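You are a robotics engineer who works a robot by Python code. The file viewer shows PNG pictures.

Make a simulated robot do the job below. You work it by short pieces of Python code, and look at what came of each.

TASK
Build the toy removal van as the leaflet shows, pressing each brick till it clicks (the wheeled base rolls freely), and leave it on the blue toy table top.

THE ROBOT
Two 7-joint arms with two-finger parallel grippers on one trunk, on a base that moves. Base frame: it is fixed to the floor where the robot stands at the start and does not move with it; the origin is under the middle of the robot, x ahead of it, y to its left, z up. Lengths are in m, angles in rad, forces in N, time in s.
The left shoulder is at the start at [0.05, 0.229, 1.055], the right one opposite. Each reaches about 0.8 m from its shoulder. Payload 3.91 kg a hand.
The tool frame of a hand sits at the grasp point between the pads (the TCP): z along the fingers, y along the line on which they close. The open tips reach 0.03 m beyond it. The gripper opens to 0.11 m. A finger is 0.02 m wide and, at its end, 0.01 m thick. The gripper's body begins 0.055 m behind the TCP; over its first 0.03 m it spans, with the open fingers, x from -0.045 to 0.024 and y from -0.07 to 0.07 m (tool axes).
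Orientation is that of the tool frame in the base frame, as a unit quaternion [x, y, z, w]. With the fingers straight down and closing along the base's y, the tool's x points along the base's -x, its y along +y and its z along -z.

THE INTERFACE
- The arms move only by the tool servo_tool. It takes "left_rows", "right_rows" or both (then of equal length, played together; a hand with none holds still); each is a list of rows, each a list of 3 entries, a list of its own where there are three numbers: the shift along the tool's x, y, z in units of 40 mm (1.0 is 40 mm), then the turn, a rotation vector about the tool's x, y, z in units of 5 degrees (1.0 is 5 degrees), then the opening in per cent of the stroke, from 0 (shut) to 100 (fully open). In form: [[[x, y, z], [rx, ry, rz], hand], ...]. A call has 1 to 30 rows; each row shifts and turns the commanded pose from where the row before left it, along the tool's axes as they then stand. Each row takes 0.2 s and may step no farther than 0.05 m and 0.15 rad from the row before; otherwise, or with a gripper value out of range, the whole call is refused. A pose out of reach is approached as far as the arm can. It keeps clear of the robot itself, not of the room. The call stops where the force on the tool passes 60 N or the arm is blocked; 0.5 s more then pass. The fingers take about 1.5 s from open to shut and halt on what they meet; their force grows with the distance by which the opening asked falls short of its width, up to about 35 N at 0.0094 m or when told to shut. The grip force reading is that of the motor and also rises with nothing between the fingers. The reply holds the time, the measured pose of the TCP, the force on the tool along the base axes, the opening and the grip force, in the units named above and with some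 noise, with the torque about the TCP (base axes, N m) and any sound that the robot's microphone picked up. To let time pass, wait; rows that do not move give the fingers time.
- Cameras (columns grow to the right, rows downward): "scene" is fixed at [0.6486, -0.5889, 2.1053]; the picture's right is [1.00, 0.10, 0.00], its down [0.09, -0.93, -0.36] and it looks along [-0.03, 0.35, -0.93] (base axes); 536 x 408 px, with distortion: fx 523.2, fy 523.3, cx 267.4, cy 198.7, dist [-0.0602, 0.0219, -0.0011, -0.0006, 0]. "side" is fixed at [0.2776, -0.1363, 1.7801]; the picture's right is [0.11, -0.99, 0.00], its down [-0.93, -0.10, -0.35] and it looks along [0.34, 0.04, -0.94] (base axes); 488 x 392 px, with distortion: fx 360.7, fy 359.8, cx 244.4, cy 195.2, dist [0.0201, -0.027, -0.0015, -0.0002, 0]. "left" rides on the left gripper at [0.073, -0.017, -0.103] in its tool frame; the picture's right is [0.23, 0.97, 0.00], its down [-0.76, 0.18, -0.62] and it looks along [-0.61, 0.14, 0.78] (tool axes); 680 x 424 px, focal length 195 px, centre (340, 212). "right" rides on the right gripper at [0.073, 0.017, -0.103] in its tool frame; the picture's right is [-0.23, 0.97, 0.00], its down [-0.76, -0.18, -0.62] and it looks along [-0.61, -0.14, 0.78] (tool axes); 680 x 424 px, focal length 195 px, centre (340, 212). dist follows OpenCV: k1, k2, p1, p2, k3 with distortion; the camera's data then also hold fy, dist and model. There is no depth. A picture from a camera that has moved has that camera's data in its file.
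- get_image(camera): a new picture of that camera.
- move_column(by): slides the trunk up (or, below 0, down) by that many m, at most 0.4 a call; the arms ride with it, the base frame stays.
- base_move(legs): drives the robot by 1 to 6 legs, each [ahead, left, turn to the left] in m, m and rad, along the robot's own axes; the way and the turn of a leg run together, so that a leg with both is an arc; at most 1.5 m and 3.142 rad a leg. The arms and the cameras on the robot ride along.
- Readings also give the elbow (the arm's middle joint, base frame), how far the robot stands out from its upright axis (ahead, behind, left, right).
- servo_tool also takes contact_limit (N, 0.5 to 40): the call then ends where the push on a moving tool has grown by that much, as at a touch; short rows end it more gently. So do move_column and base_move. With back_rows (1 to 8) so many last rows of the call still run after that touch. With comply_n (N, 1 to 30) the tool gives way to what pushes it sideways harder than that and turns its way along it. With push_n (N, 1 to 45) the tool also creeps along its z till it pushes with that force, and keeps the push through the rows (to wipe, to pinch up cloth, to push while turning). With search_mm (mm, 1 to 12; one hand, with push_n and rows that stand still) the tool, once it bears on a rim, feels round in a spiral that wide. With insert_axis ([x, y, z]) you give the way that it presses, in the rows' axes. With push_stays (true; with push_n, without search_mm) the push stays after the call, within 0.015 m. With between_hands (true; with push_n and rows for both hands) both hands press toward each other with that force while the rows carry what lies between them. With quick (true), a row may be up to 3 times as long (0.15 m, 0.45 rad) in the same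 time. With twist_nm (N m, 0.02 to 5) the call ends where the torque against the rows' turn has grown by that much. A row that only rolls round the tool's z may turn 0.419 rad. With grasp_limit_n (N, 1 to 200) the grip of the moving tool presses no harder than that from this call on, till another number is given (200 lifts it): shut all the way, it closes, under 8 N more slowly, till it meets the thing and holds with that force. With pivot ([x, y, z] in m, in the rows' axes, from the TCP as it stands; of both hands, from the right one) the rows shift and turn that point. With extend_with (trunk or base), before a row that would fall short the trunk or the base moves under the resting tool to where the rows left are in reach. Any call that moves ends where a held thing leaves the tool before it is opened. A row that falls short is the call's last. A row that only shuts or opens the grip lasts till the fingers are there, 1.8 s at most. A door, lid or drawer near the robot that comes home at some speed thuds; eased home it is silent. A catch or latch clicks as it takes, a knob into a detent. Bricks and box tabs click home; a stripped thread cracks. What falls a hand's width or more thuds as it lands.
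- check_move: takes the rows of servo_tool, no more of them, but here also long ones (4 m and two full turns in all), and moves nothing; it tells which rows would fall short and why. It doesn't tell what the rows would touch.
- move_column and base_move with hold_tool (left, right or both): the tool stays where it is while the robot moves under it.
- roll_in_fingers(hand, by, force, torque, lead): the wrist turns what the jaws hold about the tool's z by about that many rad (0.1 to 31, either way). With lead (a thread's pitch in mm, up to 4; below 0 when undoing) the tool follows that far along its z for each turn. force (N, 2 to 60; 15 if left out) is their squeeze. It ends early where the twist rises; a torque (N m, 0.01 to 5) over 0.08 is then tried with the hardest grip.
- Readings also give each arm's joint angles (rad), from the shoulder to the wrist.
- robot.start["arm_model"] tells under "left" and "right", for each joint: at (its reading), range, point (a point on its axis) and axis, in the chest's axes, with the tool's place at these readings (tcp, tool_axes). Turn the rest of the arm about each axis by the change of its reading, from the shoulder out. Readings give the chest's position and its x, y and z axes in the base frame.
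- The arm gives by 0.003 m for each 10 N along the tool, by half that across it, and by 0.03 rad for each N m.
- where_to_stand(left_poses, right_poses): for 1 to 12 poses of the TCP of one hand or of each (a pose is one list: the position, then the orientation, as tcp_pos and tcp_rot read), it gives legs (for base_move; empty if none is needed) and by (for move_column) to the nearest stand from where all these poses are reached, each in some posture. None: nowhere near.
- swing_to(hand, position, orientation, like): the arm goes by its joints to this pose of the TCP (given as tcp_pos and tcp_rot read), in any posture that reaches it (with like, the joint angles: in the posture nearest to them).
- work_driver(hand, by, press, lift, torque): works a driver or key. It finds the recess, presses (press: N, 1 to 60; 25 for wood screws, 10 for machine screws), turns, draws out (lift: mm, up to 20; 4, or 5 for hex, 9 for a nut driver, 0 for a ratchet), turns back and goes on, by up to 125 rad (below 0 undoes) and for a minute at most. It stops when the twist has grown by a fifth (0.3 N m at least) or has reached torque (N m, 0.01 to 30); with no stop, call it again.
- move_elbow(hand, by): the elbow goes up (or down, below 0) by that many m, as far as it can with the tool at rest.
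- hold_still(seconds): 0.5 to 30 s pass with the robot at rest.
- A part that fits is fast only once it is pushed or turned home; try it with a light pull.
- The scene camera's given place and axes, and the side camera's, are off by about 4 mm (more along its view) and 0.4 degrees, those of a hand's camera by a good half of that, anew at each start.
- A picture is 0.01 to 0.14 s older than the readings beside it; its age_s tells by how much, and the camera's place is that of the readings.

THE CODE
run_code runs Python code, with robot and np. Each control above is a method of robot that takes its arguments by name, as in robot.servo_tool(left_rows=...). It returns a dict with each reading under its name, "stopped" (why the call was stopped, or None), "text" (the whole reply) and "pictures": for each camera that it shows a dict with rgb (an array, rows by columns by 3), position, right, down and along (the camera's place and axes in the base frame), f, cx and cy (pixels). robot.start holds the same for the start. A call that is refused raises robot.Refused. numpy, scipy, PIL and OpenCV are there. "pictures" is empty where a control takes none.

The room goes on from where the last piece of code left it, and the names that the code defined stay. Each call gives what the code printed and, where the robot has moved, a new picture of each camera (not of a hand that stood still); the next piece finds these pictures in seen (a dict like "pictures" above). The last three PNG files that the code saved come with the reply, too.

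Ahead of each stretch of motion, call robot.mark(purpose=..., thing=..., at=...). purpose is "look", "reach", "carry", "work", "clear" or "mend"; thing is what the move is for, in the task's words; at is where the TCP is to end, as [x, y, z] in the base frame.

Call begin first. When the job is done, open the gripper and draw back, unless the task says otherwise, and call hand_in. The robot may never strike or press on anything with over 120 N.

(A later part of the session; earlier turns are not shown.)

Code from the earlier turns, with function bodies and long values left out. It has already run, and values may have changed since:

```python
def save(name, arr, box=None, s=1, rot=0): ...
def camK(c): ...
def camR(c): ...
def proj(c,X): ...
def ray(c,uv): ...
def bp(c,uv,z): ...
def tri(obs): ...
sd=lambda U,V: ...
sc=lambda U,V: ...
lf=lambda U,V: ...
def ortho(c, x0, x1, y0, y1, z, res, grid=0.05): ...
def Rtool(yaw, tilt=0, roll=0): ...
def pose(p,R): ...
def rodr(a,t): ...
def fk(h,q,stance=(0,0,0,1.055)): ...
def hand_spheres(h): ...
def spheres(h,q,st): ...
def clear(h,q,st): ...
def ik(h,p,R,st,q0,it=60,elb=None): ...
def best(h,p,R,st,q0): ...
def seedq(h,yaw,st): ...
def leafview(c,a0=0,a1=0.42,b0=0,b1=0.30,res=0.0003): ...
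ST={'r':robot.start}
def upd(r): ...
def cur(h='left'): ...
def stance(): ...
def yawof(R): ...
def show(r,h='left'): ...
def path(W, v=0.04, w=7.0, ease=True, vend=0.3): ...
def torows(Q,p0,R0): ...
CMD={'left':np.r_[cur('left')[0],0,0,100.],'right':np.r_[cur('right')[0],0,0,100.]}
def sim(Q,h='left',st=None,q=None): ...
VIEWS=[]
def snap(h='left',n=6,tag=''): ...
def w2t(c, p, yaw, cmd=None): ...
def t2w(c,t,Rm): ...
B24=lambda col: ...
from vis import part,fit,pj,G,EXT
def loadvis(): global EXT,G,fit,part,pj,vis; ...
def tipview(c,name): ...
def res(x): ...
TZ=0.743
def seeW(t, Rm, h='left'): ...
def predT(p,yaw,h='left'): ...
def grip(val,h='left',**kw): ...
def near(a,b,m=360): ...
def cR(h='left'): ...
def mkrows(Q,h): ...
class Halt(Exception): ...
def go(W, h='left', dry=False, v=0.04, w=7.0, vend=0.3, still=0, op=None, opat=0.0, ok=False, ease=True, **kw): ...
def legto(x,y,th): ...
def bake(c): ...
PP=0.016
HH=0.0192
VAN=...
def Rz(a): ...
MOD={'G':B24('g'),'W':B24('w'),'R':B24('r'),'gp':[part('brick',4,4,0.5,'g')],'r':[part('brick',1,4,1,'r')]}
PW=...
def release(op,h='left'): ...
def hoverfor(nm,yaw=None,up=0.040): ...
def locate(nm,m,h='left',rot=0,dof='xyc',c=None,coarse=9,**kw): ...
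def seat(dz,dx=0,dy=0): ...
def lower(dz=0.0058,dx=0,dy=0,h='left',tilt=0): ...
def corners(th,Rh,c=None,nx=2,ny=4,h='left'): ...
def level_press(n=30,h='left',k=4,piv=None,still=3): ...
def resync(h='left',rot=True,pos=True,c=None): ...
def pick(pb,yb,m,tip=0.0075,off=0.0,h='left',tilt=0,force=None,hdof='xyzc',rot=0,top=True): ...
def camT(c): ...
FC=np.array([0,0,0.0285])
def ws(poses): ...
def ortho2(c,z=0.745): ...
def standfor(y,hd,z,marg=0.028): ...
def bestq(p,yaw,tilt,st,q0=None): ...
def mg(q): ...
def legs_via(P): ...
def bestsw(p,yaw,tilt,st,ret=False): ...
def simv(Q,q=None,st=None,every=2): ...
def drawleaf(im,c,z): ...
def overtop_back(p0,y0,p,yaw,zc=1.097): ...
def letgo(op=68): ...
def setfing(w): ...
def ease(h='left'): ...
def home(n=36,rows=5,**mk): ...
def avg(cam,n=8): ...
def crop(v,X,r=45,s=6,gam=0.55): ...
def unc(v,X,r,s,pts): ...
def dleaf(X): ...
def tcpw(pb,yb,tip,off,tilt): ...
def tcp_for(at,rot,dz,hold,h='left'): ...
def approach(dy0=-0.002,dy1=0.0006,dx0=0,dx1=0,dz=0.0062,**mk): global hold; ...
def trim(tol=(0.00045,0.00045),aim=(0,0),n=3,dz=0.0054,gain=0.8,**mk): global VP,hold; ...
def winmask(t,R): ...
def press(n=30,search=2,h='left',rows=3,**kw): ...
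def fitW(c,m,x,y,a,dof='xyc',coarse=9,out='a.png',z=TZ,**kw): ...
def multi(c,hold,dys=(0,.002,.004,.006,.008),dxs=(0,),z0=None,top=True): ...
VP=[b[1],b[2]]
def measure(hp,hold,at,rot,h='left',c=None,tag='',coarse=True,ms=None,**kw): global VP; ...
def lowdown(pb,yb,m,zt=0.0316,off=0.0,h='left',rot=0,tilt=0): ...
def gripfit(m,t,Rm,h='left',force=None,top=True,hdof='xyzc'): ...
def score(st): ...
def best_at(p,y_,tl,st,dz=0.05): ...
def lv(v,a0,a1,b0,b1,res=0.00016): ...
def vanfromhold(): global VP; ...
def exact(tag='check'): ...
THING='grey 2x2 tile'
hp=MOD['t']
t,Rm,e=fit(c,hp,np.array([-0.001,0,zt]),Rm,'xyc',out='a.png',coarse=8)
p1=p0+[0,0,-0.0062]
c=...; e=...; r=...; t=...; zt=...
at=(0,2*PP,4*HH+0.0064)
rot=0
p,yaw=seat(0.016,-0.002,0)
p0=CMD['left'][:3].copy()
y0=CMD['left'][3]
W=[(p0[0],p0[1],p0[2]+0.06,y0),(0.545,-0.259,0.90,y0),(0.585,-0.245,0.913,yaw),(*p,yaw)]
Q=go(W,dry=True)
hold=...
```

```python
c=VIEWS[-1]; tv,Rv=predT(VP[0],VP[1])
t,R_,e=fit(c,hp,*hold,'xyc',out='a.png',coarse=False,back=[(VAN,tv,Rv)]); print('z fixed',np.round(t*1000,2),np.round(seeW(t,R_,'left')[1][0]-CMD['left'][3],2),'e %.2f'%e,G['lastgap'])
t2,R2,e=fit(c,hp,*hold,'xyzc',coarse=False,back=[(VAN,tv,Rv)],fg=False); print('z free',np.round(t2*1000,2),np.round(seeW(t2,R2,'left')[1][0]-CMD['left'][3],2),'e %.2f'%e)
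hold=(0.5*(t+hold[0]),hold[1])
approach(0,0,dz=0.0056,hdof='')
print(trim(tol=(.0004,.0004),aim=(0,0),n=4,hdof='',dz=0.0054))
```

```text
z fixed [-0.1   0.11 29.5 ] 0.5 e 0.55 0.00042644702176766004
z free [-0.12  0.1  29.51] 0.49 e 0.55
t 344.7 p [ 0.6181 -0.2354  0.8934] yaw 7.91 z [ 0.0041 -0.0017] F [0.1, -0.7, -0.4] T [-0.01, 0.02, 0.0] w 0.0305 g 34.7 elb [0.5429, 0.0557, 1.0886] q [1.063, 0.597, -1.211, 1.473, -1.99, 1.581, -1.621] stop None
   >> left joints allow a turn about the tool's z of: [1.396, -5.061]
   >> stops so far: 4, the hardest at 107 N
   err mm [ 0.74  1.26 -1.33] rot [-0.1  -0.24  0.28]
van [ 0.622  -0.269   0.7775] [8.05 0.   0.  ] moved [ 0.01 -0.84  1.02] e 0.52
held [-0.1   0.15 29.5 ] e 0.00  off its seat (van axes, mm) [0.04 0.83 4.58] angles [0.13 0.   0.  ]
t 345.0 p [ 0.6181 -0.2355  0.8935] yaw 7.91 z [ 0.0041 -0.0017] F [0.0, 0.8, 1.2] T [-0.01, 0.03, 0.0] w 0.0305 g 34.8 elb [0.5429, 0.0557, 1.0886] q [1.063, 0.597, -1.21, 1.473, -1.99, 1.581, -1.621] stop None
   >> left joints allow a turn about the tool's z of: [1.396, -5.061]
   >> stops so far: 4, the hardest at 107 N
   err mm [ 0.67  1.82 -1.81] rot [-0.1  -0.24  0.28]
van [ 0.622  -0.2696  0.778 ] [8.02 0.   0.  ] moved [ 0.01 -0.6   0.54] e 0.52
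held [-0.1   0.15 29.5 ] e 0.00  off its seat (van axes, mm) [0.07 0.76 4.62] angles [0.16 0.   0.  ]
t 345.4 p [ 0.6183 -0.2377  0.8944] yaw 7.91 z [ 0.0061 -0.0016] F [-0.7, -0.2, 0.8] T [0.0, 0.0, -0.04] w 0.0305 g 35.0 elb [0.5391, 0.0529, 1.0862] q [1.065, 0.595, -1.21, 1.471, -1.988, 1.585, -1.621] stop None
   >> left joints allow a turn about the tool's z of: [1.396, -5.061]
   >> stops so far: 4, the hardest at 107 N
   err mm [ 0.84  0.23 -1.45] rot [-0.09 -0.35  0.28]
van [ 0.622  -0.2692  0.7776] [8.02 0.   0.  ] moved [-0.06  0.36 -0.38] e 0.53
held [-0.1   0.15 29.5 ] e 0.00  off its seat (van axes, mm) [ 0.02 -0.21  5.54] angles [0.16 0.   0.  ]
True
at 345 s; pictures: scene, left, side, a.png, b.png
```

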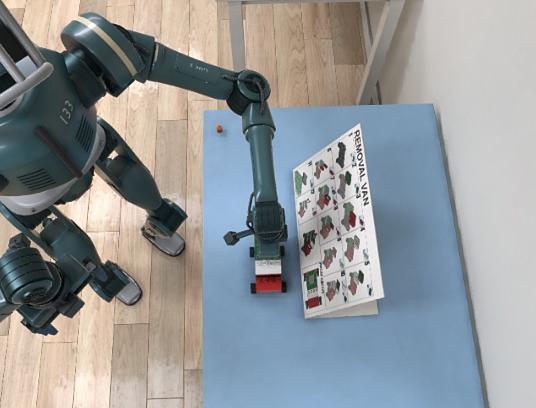

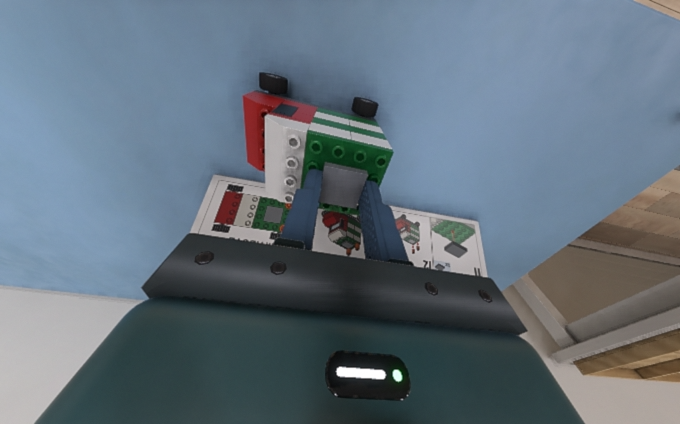

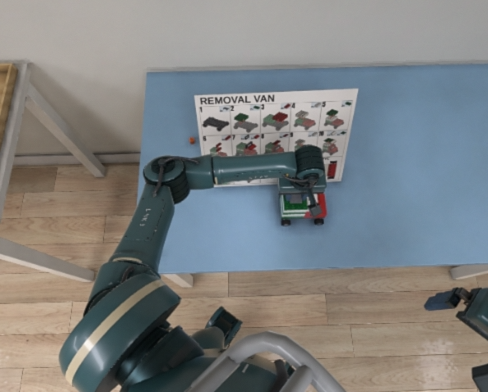

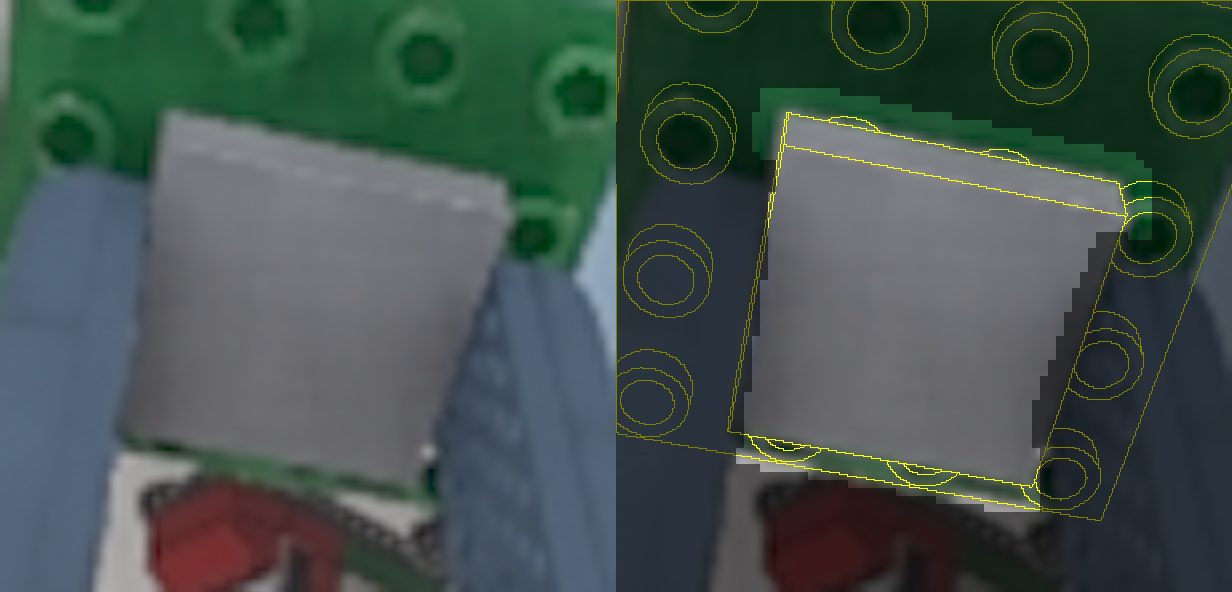

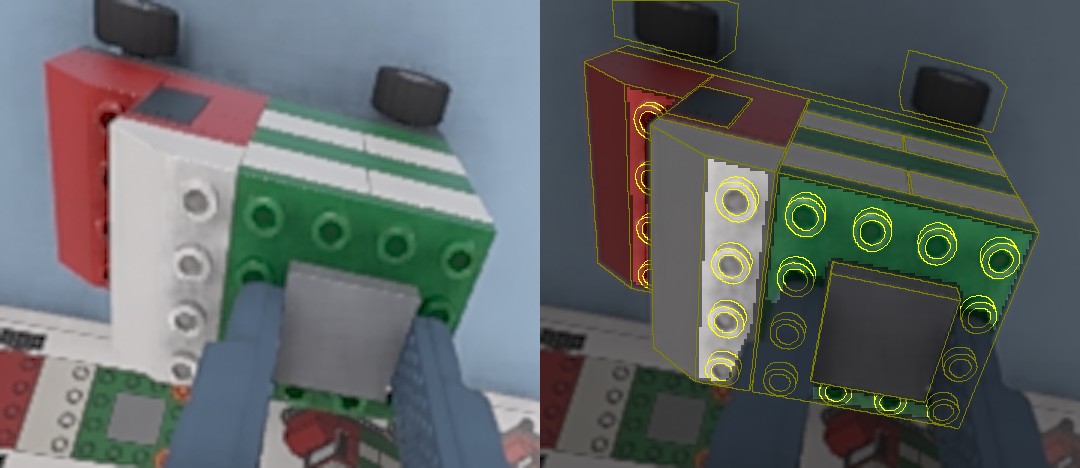

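```python
import inspect
ok=home(22,6,hdof='',ms=[(0,0),(0,-0.003)])
```

```text
t 346.8 p [ 0.6169 -0.2404  0.8894] yaw 7.80 z [ 0.0041 -0.0017] F [-0.1, -0.6, 22.1] T [0.32, 0.11, -0.02] w 0.0305 g 35.0 elb [0.5404, 0.0501, 1.0843] q [1.061, 0.583, -1.215, 1.45, -1.995, 1.571, -1.63] stop None
   >> left joints allow a turn about the tool's z of: [1.396, -5.061]
   >> stops so far: 4, the hardest at 107 N
   moved mm [-1.4 -2.7 -5. ] [-0.51, 0.13, 14.91]
starts [0.91, 0.81] van moved [-1.07 -2.83  1.48]
van [ 0.6208 -0.2721  0.7793] [8.38 0.   0.  ] moved [-0.1  -0.03  0.23] e 0.82
held [-0.1   0.15 29.5 ] e 0.00  off its seat (van axes, mm) [ 0.01 -0.02 -1.17] angles [-0.2  0.   0. ]
no click
at 347 s; pictures: scene, left, side, b.png
```

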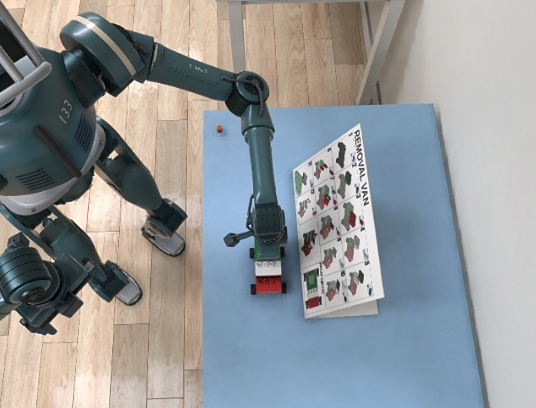

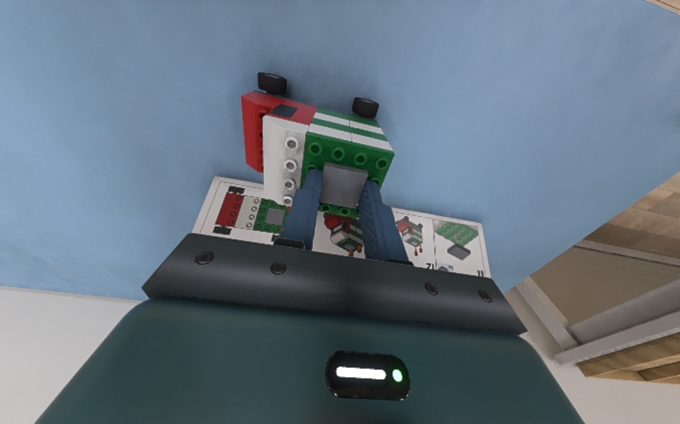

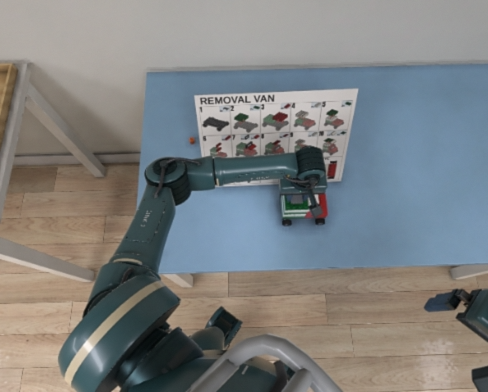

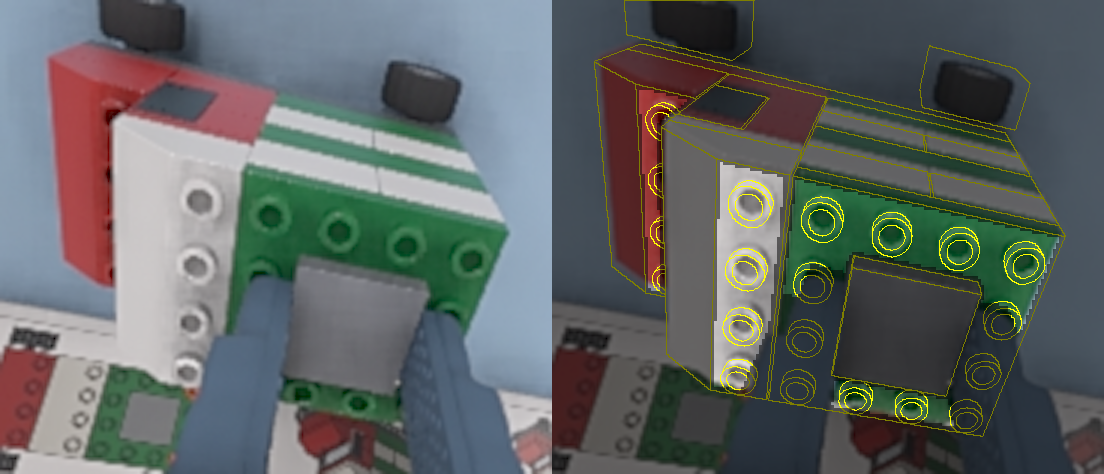

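```python
exact('tile pressed')
c=VIEWS[-1] if isinstance(VIEWS,list) else None
print(type(VIEWS))
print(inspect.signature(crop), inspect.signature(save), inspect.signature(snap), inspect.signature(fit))
```

```text
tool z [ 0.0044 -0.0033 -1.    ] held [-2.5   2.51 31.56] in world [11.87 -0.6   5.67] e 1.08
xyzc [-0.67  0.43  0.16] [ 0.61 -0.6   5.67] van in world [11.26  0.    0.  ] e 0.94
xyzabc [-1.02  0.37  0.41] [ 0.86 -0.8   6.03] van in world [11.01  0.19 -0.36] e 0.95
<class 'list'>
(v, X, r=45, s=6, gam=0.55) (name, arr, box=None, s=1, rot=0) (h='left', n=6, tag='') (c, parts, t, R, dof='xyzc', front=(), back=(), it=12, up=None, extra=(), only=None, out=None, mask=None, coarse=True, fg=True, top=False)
at 347 s; pictures: a.png, b.png
```

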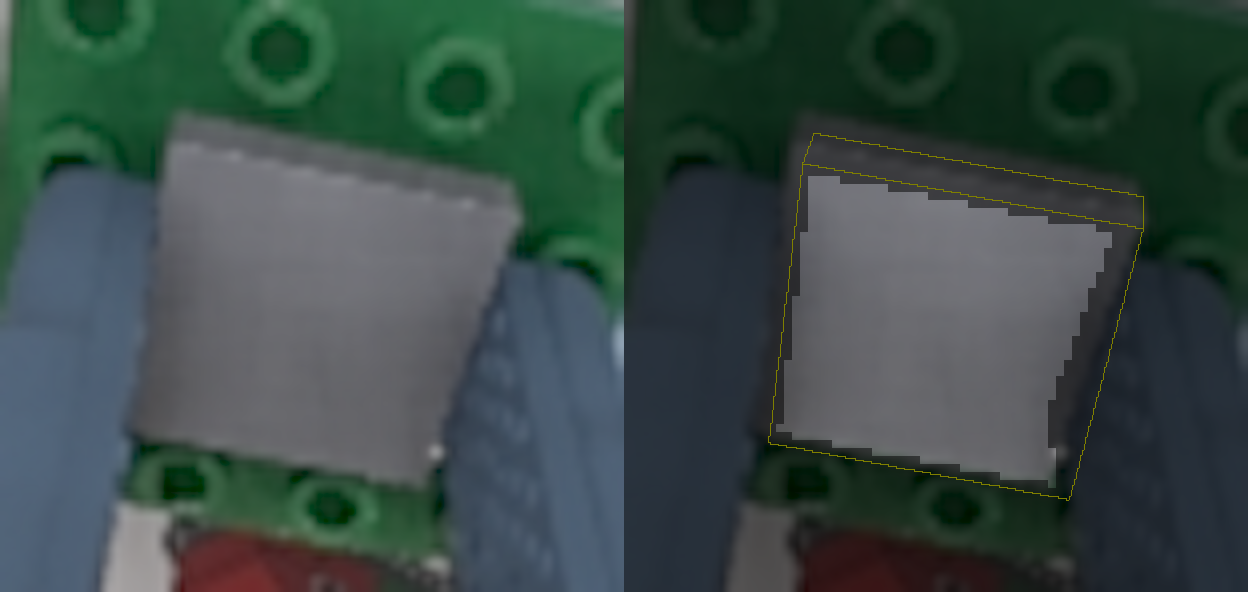

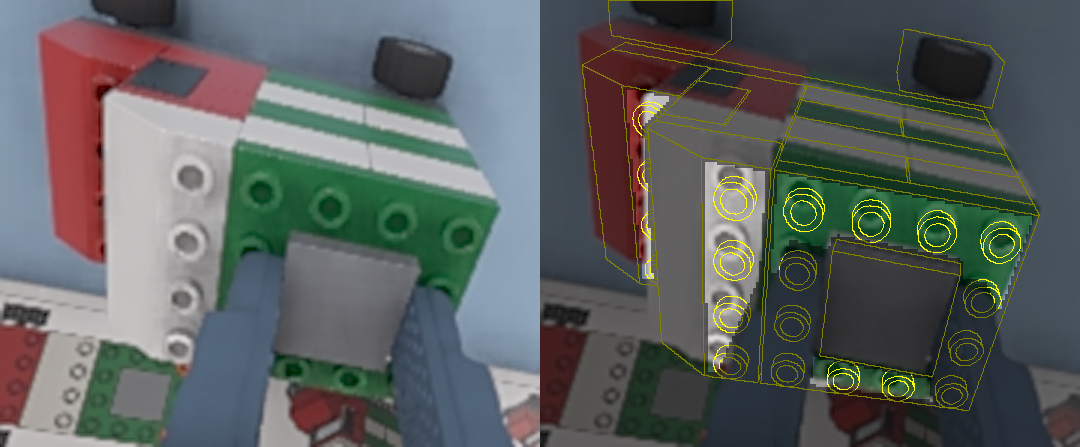

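```python
letgo(38)
p=CMD['left'].copy(); print(p)
robot.mark(purpose='reach',thing=THING,at=[p[0],p[1],0.9015])
go([(p[0],p[1],0.9015,p[3],0)],v=0.005,ease=False)
c=snap('left',tag='tile released')
print(cur()[0])
hp0=hp
measure(None,None,at,rot,c=c,coarse=4,ms=[(0,0),(0,0.003)])
```

```text
t 347.4 p [ 0.6184 -0.2391  0.8893] yaw 7.80 z [ 0.0041 -0.0017] F [-0.3, 0.8, 3.7] T [0.03, -0.01, -0.04] w 0.0305 g 34.9 elb [0.5407, 0.0545, 1.0859] q [1.063, 0.59, -1.215, 1.461, -1.991, 1.574, -1.625] stop None
   >> left joints allow a turn about the tool's z of: [1.396, -5.061]
   >> stops so far: 4, the hardest at 107 N
   moved mm [ 1.5  1.3 -0.1] [-0.44, 0.21, 11.26]
t 348.0 p [ 0.6183 -0.2387  0.8893] yaw 7.80 z [ 0.0041 -0.0017] F [0.1, -0.5, 3.3] T [0.08, 0.03, 0.0] w 0.0419 g 0.0 elb [0.5435, 0.0538, 1.0874] q [1.061, 0.592, -1.215, 1.463, -1.991, 1.573, -1.625] stop None
   >> left joints allow a turn about the tool's z of: [1.396, -5.061]
   >> stops so far: 4, the hardest at 107 N
[ 0.6183     -0.2387      0.8893      7.62997498  0.         38.        ]
t 348.9 p [ 0.6185 -0.2374  0.9002] yaw 7.80 z [ 0.0041 -0.0017] F [-0.1, -0.2, 0.6] T [0.01, 0.01, -0.02] w 0.0419 g 0.1 elb [0.5428, 0.0553, 1.0886] q [1.077, 0.599, -1.208, 1.478, -1.981, 1.593, -1.62] stop None
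   >> left joints allow a turn about the tool's z of: [1.396, -4.887]
   >> stops so far: 4, the hardest at 107 N
   err mm [ 0.2  1.3 -1.3] rot [-0.1  -0.24  0.17]
[ 0.6185 -0.2374  0.9002]
Traceback (most recent call last):
  File "code179", line 8, in <module>
    measure(None,None,at,rot,c=c,coarse=4,ms=[(0,0),(0,0.003)])
    ~~~~~~~^^^^^^^^^^^^^^^^^^^^^^^^^^^^^^^^^^^^^^^^^^^^^^^^^^^^
  File "code132", line 5, in measure
    c=c or snap(h,tag=tag); fr=[(hp,*hold)]; out=[]; V0=VP[0].copy()
                                ^^^^^^^^^^
TypeError: Value after * must be an iterable, not NoneType
at 349 s; pictures: scene, left, side
```

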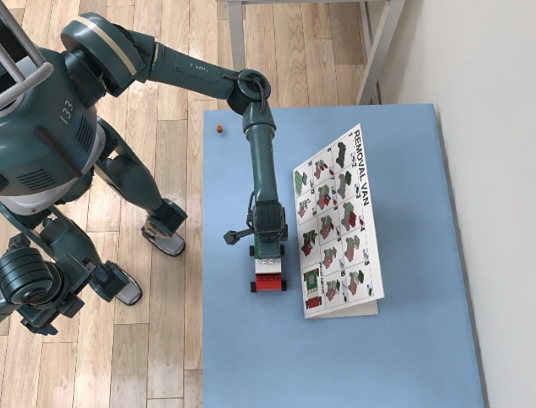

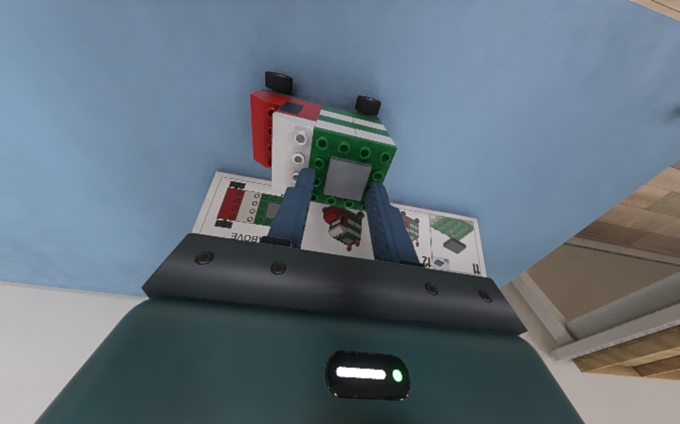

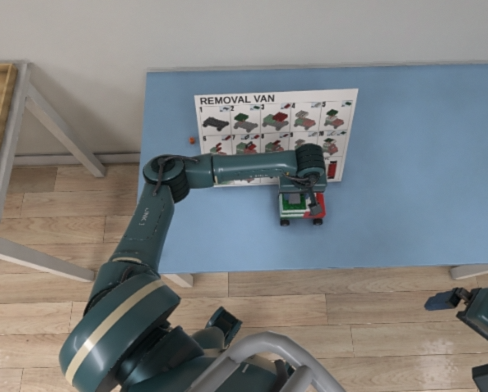

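```python
VP[0][2]=0.7775
def vanfit(c,ms=((0,0),(0,0.003),(0,-0.003)),h='left',**kw):
    global VP
    out=[]; V0=VP[0].copy()
    for dx,dy in ms:
        tv,Rv=predT(V0+Rz(VP[1]).apply([dx,dy,0]),VP[1])
        tv,Rv,e=fit(c,VAN,tv,Rv,'xy',coarse=False,top=True,fg=False,it=5,**kw)
        tv,Rv,e=fit(c,VAN,tv,Rv,'xyzc',coarse=False,top=True,fg=False,it=8,**kw)
        out.append((e,tv,Rv)); print(round(e,2),np.round(seeW(tv,Rv,h)[0],4),np.round(seeW(tv,Rv,h)[1],2))
    e,tv,Rv=min(out,key=lambda a:a[0]); tv,Rv,e=fit(c,VAN,tv,Rv,'xyzc',coarse=False,top=True,out='b.png',**kw)
    p,a=seeW(tv,Rv,h); VP=[p,a[0]]; print('van',np.round(p,4),np.round(a,2),'e %.2f'%e); return tv,Rv
tv,Rv=vanfit(c)
print('tile centre in tool',np.round((tv+Rv@np.array(at))*1000,2))
save('a.png',c['rgb'],(280,100,420,240),6)
```

```text
0.98 [ 0.6208 -0.27    0.778 ] [8.46 0.   0.  ]
0.86 [ 0.6199 -0.2679  0.7795] [7.98 0.   0.  ]
0.98 [ 0.6216 -0.2753  0.7772] [8.19 0.   0.  ]
van [ 0.6205 -0.2667  0.7783] [7.89 0.   0.  ] e 0.56
tile centre in tool [ 1.69  3.95 39.99]
at 349 s; pictures: b.png, a.png
```

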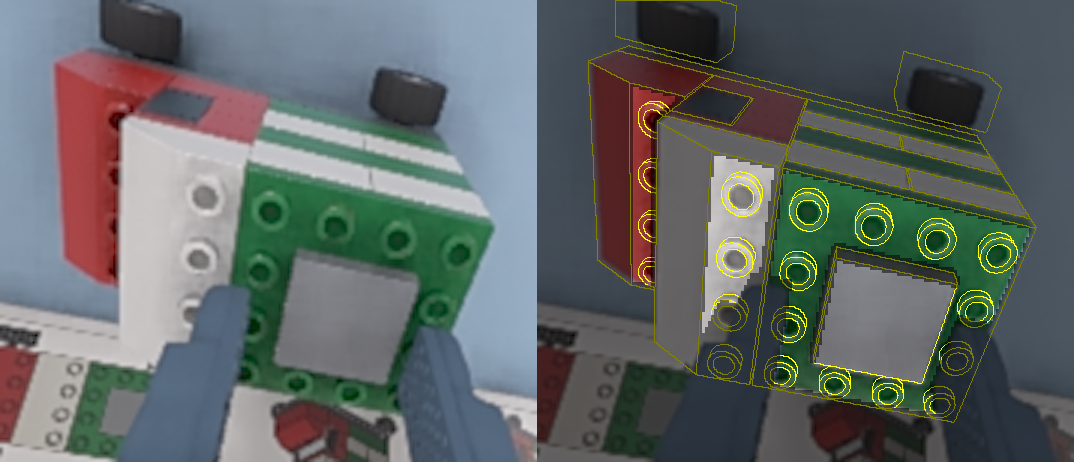

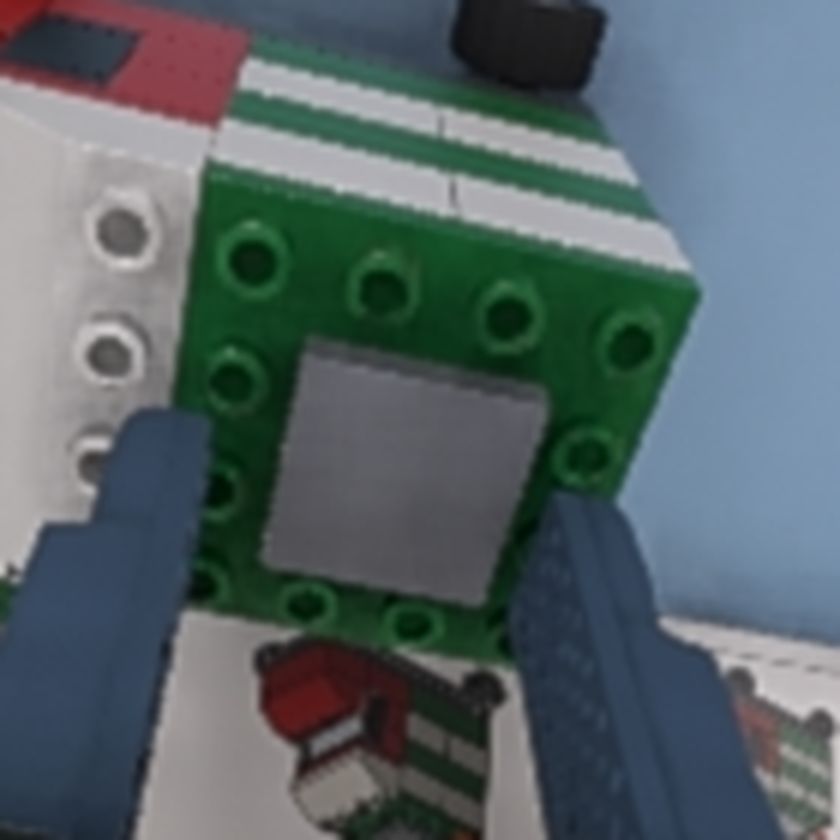

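```python
pc=VP[0]+Rz(VP[1]).apply([0,0.031,0]); p=CMD['left'].copy()
robot.mark(purpose='work',thing=THING,at=[pc[0],pc[1],0.893])
go([(pc[0],pc[1]-0.0005,0.9005,p[3],0)],v=0.002,ease=False,op=5,still=3)
r=press(24,0,rows=6)
print('click' in r['text'])
```

```text
t 350.0 p [ 0.6168 -0.235   0.8997] yaw 7.80 z [ 0.0041 -0.0017] F [-0.1, 0.0, 0.5] T [0.0, 0.0, -0.01] w 0.0054 g 0.0 elb [0.5426, 0.0574, 1.0897] q [1.073, 0.604, -1.21, 1.491, -1.981, 1.592, -1.613] stop None
   >> left joints allow a turn about the tool's z of: [1.396, -4.887]
   >> stops so far: 4, the hardest at 107 N
   err mm [ 0.57  1.5  -0.8 ] rot [-0.1  -0.24  0.17]
t 351.4 p [ 0.6174 -0.2371  0.8907] yaw 7.79 z [ 0.0088 -0.0114] F [-0.7, 0.4, 23.6] T [0.08, 0.05, 0.06] w 0.0054 g 0.1 elb [0.5411, 0.0517, 1.0865] q [1.061, 0.597, -1.215, 1.471, -1.993, 1.564, -1.621] stop None
   >> left joints allow a turn about the tool's z of: [1.396, -5.061]
   >> heard: click
   >> stops so far: 4, the hardest at 107 N
   moved mm [ 0.6 -2.1 -9. ] [-0.52, -0.33, 13.77]
True
at 351 s; pictures: scene, left, side
```

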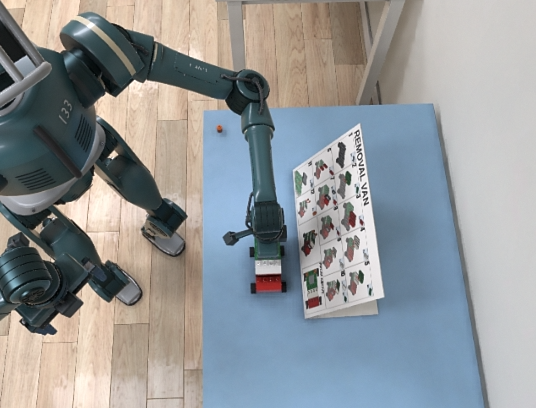

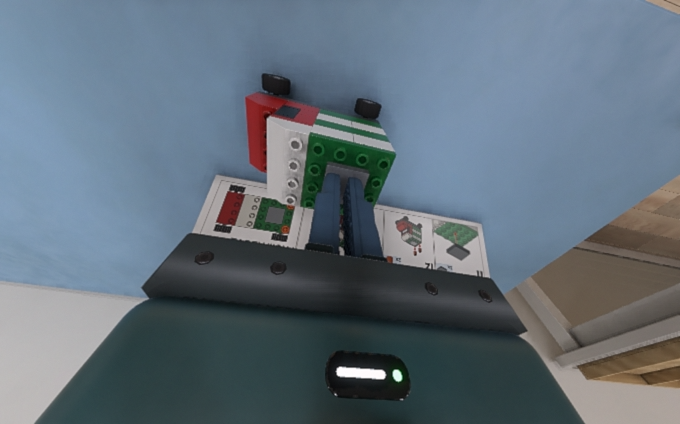

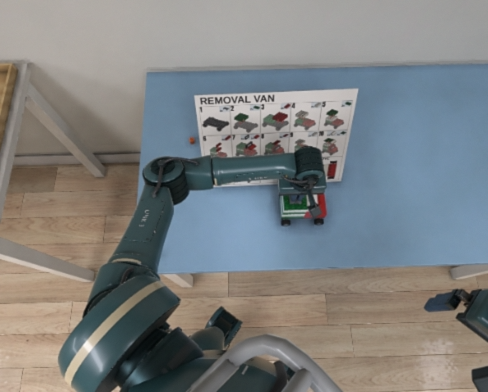

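```python
print(MOD.keys()); print(part('round',1,1,1,'o'))
st=stance(); print(st)
for y_ in (0,10,25,40,60,80,100,130):
    print(y_,best_at((0.440,0.134,TZ+0.009),y_,0,st))
c=snap('left',n=10,tag='tile clicked')
save('a.png',c['rgb'],(190,165,500,300),4,180)
print([ (i,v.get('tag')) for i,v in enumerate(VIEWS)][-5:])
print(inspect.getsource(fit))
```

```text
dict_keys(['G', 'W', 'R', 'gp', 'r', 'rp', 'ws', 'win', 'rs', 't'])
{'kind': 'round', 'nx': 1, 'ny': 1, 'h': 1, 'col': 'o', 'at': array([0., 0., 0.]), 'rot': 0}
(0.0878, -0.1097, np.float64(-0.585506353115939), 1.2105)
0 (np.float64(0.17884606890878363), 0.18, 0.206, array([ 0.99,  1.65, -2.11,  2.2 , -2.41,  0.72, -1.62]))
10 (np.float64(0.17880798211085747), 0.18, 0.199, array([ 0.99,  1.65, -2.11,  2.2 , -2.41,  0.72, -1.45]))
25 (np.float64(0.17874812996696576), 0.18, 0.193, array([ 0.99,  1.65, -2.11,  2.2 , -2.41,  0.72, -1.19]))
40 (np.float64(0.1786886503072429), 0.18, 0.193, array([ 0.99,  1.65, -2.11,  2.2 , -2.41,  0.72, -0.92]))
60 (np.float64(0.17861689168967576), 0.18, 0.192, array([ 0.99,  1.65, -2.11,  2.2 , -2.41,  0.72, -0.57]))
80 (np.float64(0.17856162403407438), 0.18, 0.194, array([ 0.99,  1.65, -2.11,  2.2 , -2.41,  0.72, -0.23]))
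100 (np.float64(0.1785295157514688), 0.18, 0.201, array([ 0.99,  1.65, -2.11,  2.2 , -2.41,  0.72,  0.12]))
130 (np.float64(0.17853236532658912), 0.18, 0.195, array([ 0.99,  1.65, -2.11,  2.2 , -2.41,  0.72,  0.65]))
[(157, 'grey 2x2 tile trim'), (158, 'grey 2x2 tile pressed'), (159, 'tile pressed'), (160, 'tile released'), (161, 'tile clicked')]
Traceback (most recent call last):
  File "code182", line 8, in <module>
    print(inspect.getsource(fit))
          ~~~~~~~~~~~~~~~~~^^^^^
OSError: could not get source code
at 351 s; pictures: a.png
```

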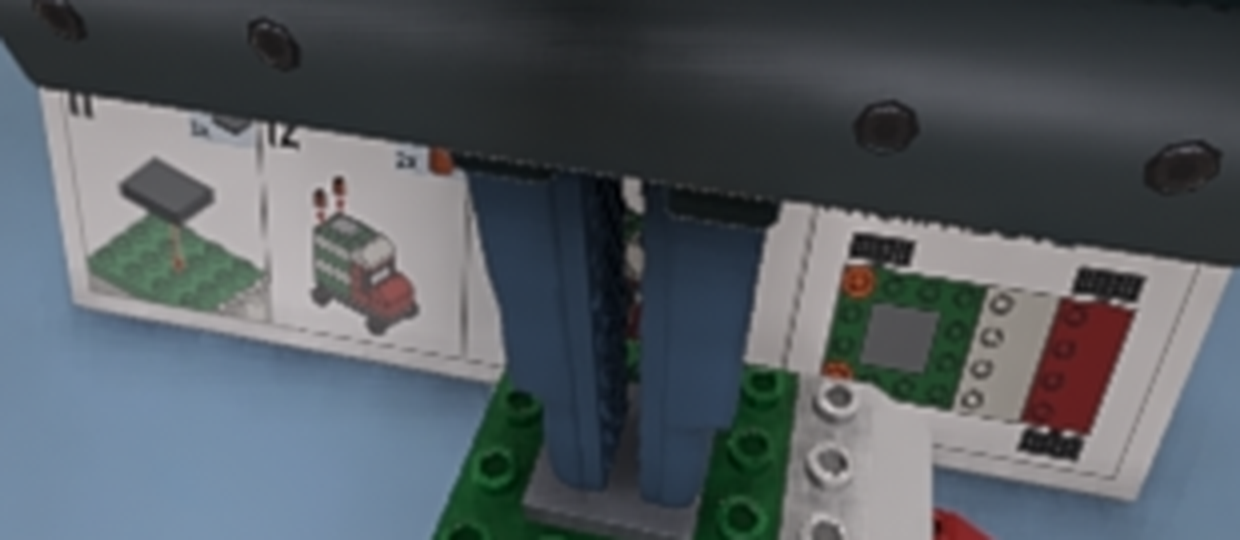

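```python
MOD['o']=[part('round',1,1,1,'o')]
print(MOD['t'])
for zc in (1.21,1.15,1.10):
    s2=(st[0],st[1],st[2],zc)
    print(zc,'o1',best_at((0.440,0.134,TZ+0.009),8,0,s2)[1:],'van',best_at((0.638,-0.21,0.869),8,0,s2)[1:], best_at((0.59,-0.215,0.869),8,-11,s2)[1:])
PW['o1']=(0.440,0.134,8.0)
ph,_=hoverfor('o1',8,0.045); print(ph, CMD['left'], FC)
p=cur()[0]
Q=go([(p[0],p[1],0.915,8,0),(0.58,-0.14,0.925,8,0),(0.47,0.08,0.87,8,0),(*ph,8,0),(ph[0],ph[1],TZ+0.037,8,0)],dry=True)
# o1 from the fixed cameras
for cam in ('scene','side'):
    v=seen[cam] if 'seen' in globals() else None
    im=v['rgb'].astype(int); m=(im[...,0]>130)&(im[...,0]-im[...,2]>70)&(im[...,1]<110)
    uv=proj(v,np.array([[0.440,0.134,TZ+0.01],[0.817,0.097,TZ+0.01]])); print(cam,uv)
```

```text
[{'kind': 'tile', 'nx': 2, 'ny': 2, 'h': 0.3333333333333333, 'col': 'gy', 'at': array([0., 0., 0.]), 'rot': 0}]
1.21 o1 (0.18, 0.2, array([ 0.99,  1.65, -2.11,  2.2 , -2.41,  0.72, -1.48])) van (0.6, 0.108, array([ 1.4 ,  0.7 , -1.71,  1.47, -1.68,  1.31, -1.62])) (0.54, 0.151, array([ 1.39,  0.69, -1.74,  1.76, -1.95,  1.37, -1.27]))
1.15 o1 (0.04, 0.2, array([ 1.07,  1.85, -2.01,  2.36, -2.24,  0.86, -1.69])) van (0.48, 0.108, array([ 1.49,  0.73, -1.65,  1.53, -1.63,  1.44, -1.61])) (0.43, 0.151, array([ 1.48,  0.72, -1.67,  1.82, -1.86,  1.49, -1.29]))
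1.1 o1 (None,) van (0.37, 0.108, array([ 1.56,  0.74, -1.59,  1.55, -1.58,  1.54, -1.61])) (0.33, 0.151, array([ 1.55,  0.73, -1.6 ,  1.84, -1.78,  1.58, -1.31]))
[0.44   0.134  0.8165] [ 0.61683375 -0.23859832  0.8915      7.62997498  0.          5.        ] [0.     0.     0.0285]
15 rows; model (np.float64(0.127), 0, np.float64(0.0), array([ 0.44,  1.64, -1.58,  2.2 , -2.43,  0.69, -1.43]))
every row is in reach
scene [[219.94797517 127.19155642]
 [348.47823467 149.68114162]]
side [[156.54712942 256.36280659]
 [190.80157189 141.44253574]]
at 351 s; pictures: scene, side
```

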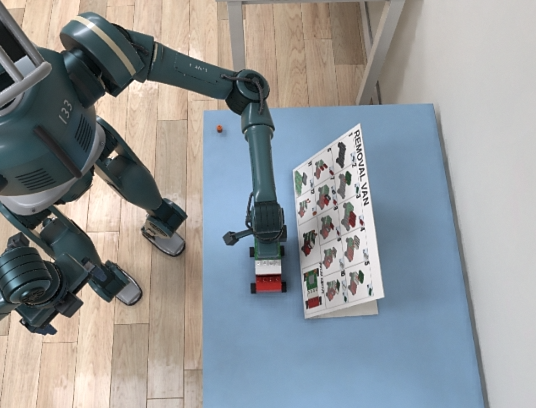

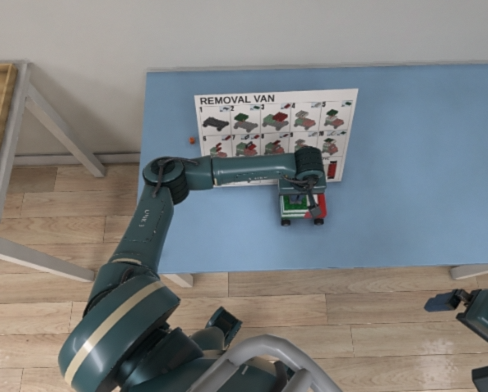

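```python
ease()
resync(); p=CMD['left'].copy()
THING='orange round 1x1 brick'
robot.mark(purpose='reach',thing=THING,at=list(ph))
go([(p[0],p[1],0.915,8,0),(0.58,-0.14,0.925,8,0),(0.47,0.08,0.87,8,0),(*ph,8,0)],op=42,opat=0.3)
hp=MOD['o']
pb,yb=locate('o1',hp,dof='xy')
```

```text
t 352.1 p [ 0.616  -0.2361  0.8911] yaw 7.80 z [ 0.0003 -0.004 ] F [0.3, -0.1, 3.8] T [-0.02, 0.02, -0.02] w 0.0054 g 0.1 elb [0.5436, 0.059, 1.0882] q [1.065, 0.6, -1.216, 1.478, -1.988, 1.574, -1.618] stop None
   >> left joints allow a turn about the tool's z of: [1.396, -5.061]
   >> stops so far: 4, the hardest at 107 N
   moved mm [-1.4  1.   0.4] [0.02, 0.01, 10.55]
t 355.3 p [0.4388 0.1361 0.8171] yaw 8.26 z [0.0037 0.0043] F [-0.1, 0.5, -0.7] T [0.02, 0.0, -0.01] w 0.0457 g 0.1 elb [0.4163, 0.3175, 1.2435] q [0.44, 1.756, -1.536, 2.304, -2.365, 0.712, -1.475] stop None
   >> left joints allow a turn about the tool's z of: [1.571, -4.538]
   >> stops so far: 4, the hardest at 107 N
   err mm [-1.2  2.1  0.6] rot [ 0.24 -0.21  0.26]
o1 at [0.44   0.1336 0.7424] yaw 8.00 e 0.47 free z [0.4399 0.1336 0.7424] gap 0.40
at 355 s; pictures: scene, left, side, a.png
```

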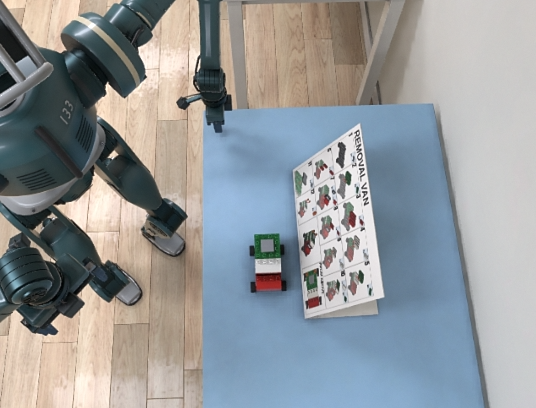

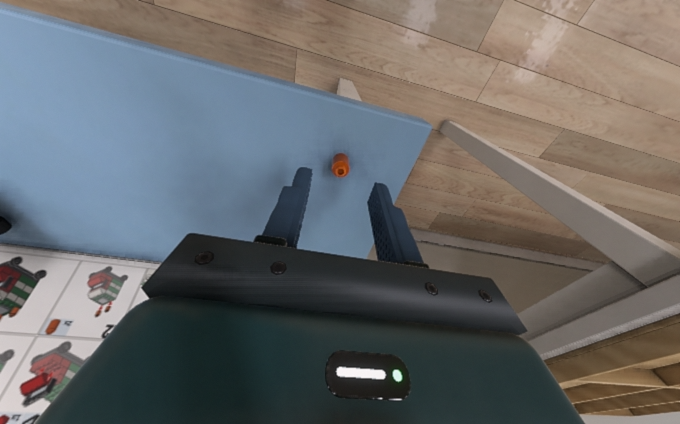

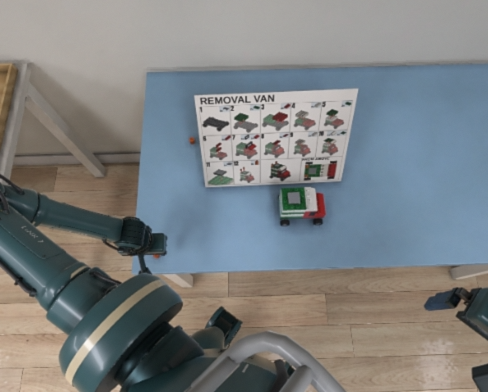

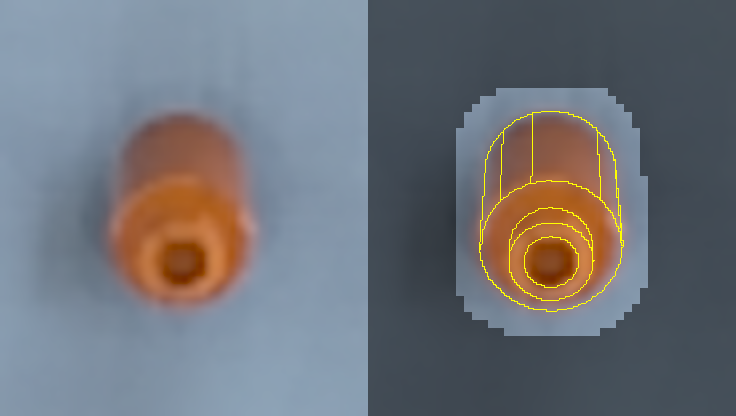

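```python
pb[2]=TZ
tgt=tcpw(pb,8,0.007,0,0)+[0.0004,-0.0008,0]
robot.mark(purpose='reach',thing=THING,at=list(tgt))
mid=tgt+[0,0,0.6*(CMD['left'][2]-tgt[2])]
go([(*mid,8,0),(*tgt,8,0)],v=0.005,contact_limit=3,ease=False)
c=snap('left',tag='o1 low')
t,Rm=predT(pb,8,'left')
t,Rm,e=fit(c,hp,t,Rm,'xyz',out='a.png',coarse=4,it=6); print(np.round(t*1000,2),e)
t2,Rm2,e2=fit(c,hp,t,Rm,'xyz',out='b.png',coarse=False,top=True); print(np.round(t2*1000,2),e2)
```

```text
t 357.4 p [0.4386 0.1342 0.7767] yaw 8.26 z [0.0017 0.0041] F [0.3, -0.1, 0.0] T [-0.02, -0.02, 0.0] w 0.0457 g 0.0 elb [0.4274, 0.3112, 1.211] q [0.412, 1.627, -1.567, 2.197, -2.459, 0.698, -1.4] stop None
   >> left joints allow a turn about the tool's z of: [1.571, -4.363]
   >> stops so far: 4, the hardest at 107 N
   err mm [-1.77  1.42 -1.8 ] rot [ 0.24 -0.1   0.26]
[-1.67  3.47 34.54] 0.5963892340660095
[-1.16  3.34 33.68] 0.4072207808494568
at 357 s; pictures: scene, left, side, a.png, b.png
```

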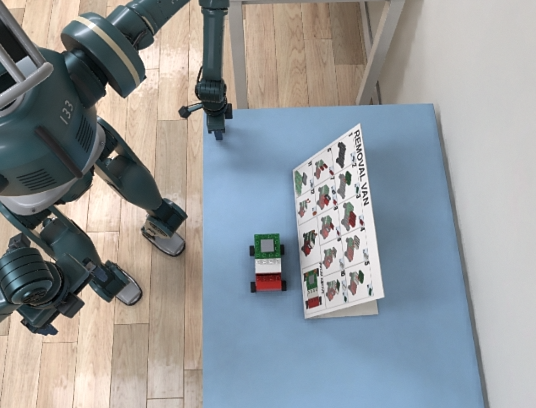

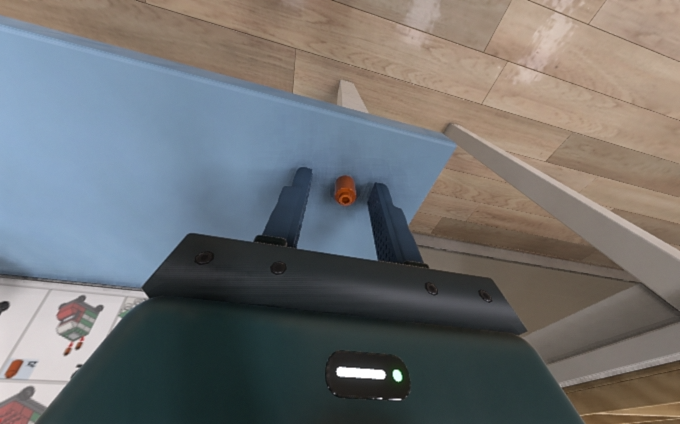

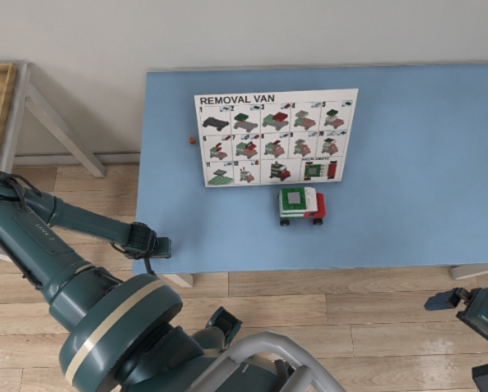

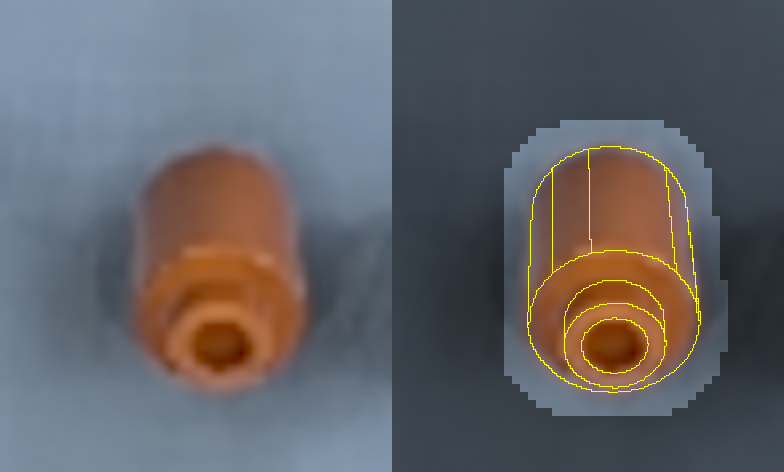

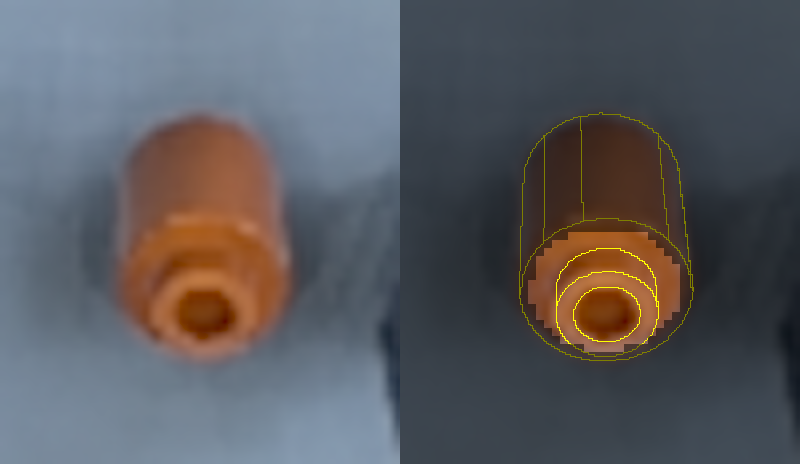

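```python
p=CMD['left'][:3]+Rtool(8).apply([-0.0013,0.0031,-0.0012])
robot.mark(purpose='reach',thing=THING,at=list(p))
go([(*p,8,0)],v=0.002,ease=False,op=28)
r=grip(0)
c=snap('left',n=10,tag='o1 gripped')
t=np.array([0,0,0.035])
t,Rm,e=fit(c,hp,t,Rm,'xyz',out='a.png',coarse=4,it=6); print(np.round(t*1000,2),e)
t2,Rm2,e2=fit(c,hp,t,Rm,'xyz',out='b.png',coarse=False,top=True); print(np.round(t2*1000,2),e2)
print(camT(c)[0])
```

```text
t 358.1 p [0.4416 0.1365 0.7789] yaw 8.26 z [0.0016 0.0061] F [0.2, -0.5, 0.3] T [0.02, 0.02, -0.01] w 0.0308 g 0.1 elb [0.4294, 0.312, 1.2113] q [0.412, 1.639, -1.566, 2.196, -2.445, 0.688, -1.415] stop None
   >> left joints allow a turn about the tool's z of: [1.571, -4.363]
   >> stops so far: 4, the hardest at 107 N
   err mm [ 0.38  0.47 -0.8 ] rot [ 0.35 -0.09  0.26]
t 358.9 p [0.4417 0.1365 0.7789] yaw 8.26 z [0.0036 0.0063] F [0.7, -0.3, -0.1] T [-0.05, -0.01, 0.03] w 0.0142 g 34.7 elb [0.4294, 0.312, 1.2113] q [0.412, 1.639, -1.566, 2.196, -2.445, 0.688, -1.417] stop None
   >> left joints allow a turn about the tool's z of: [1.571, -4.363]
   >> stops so far: 4, the hardest at 107 N
[ 1.47  0.42 34.84] 0.6745281219482422
[-8.79  3.67 50.03] 0.7191697359085083
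[0.44254112 0.13632956 0.78048523]
at 359 s; pictures: scene, left, side, a.png, b.png
```

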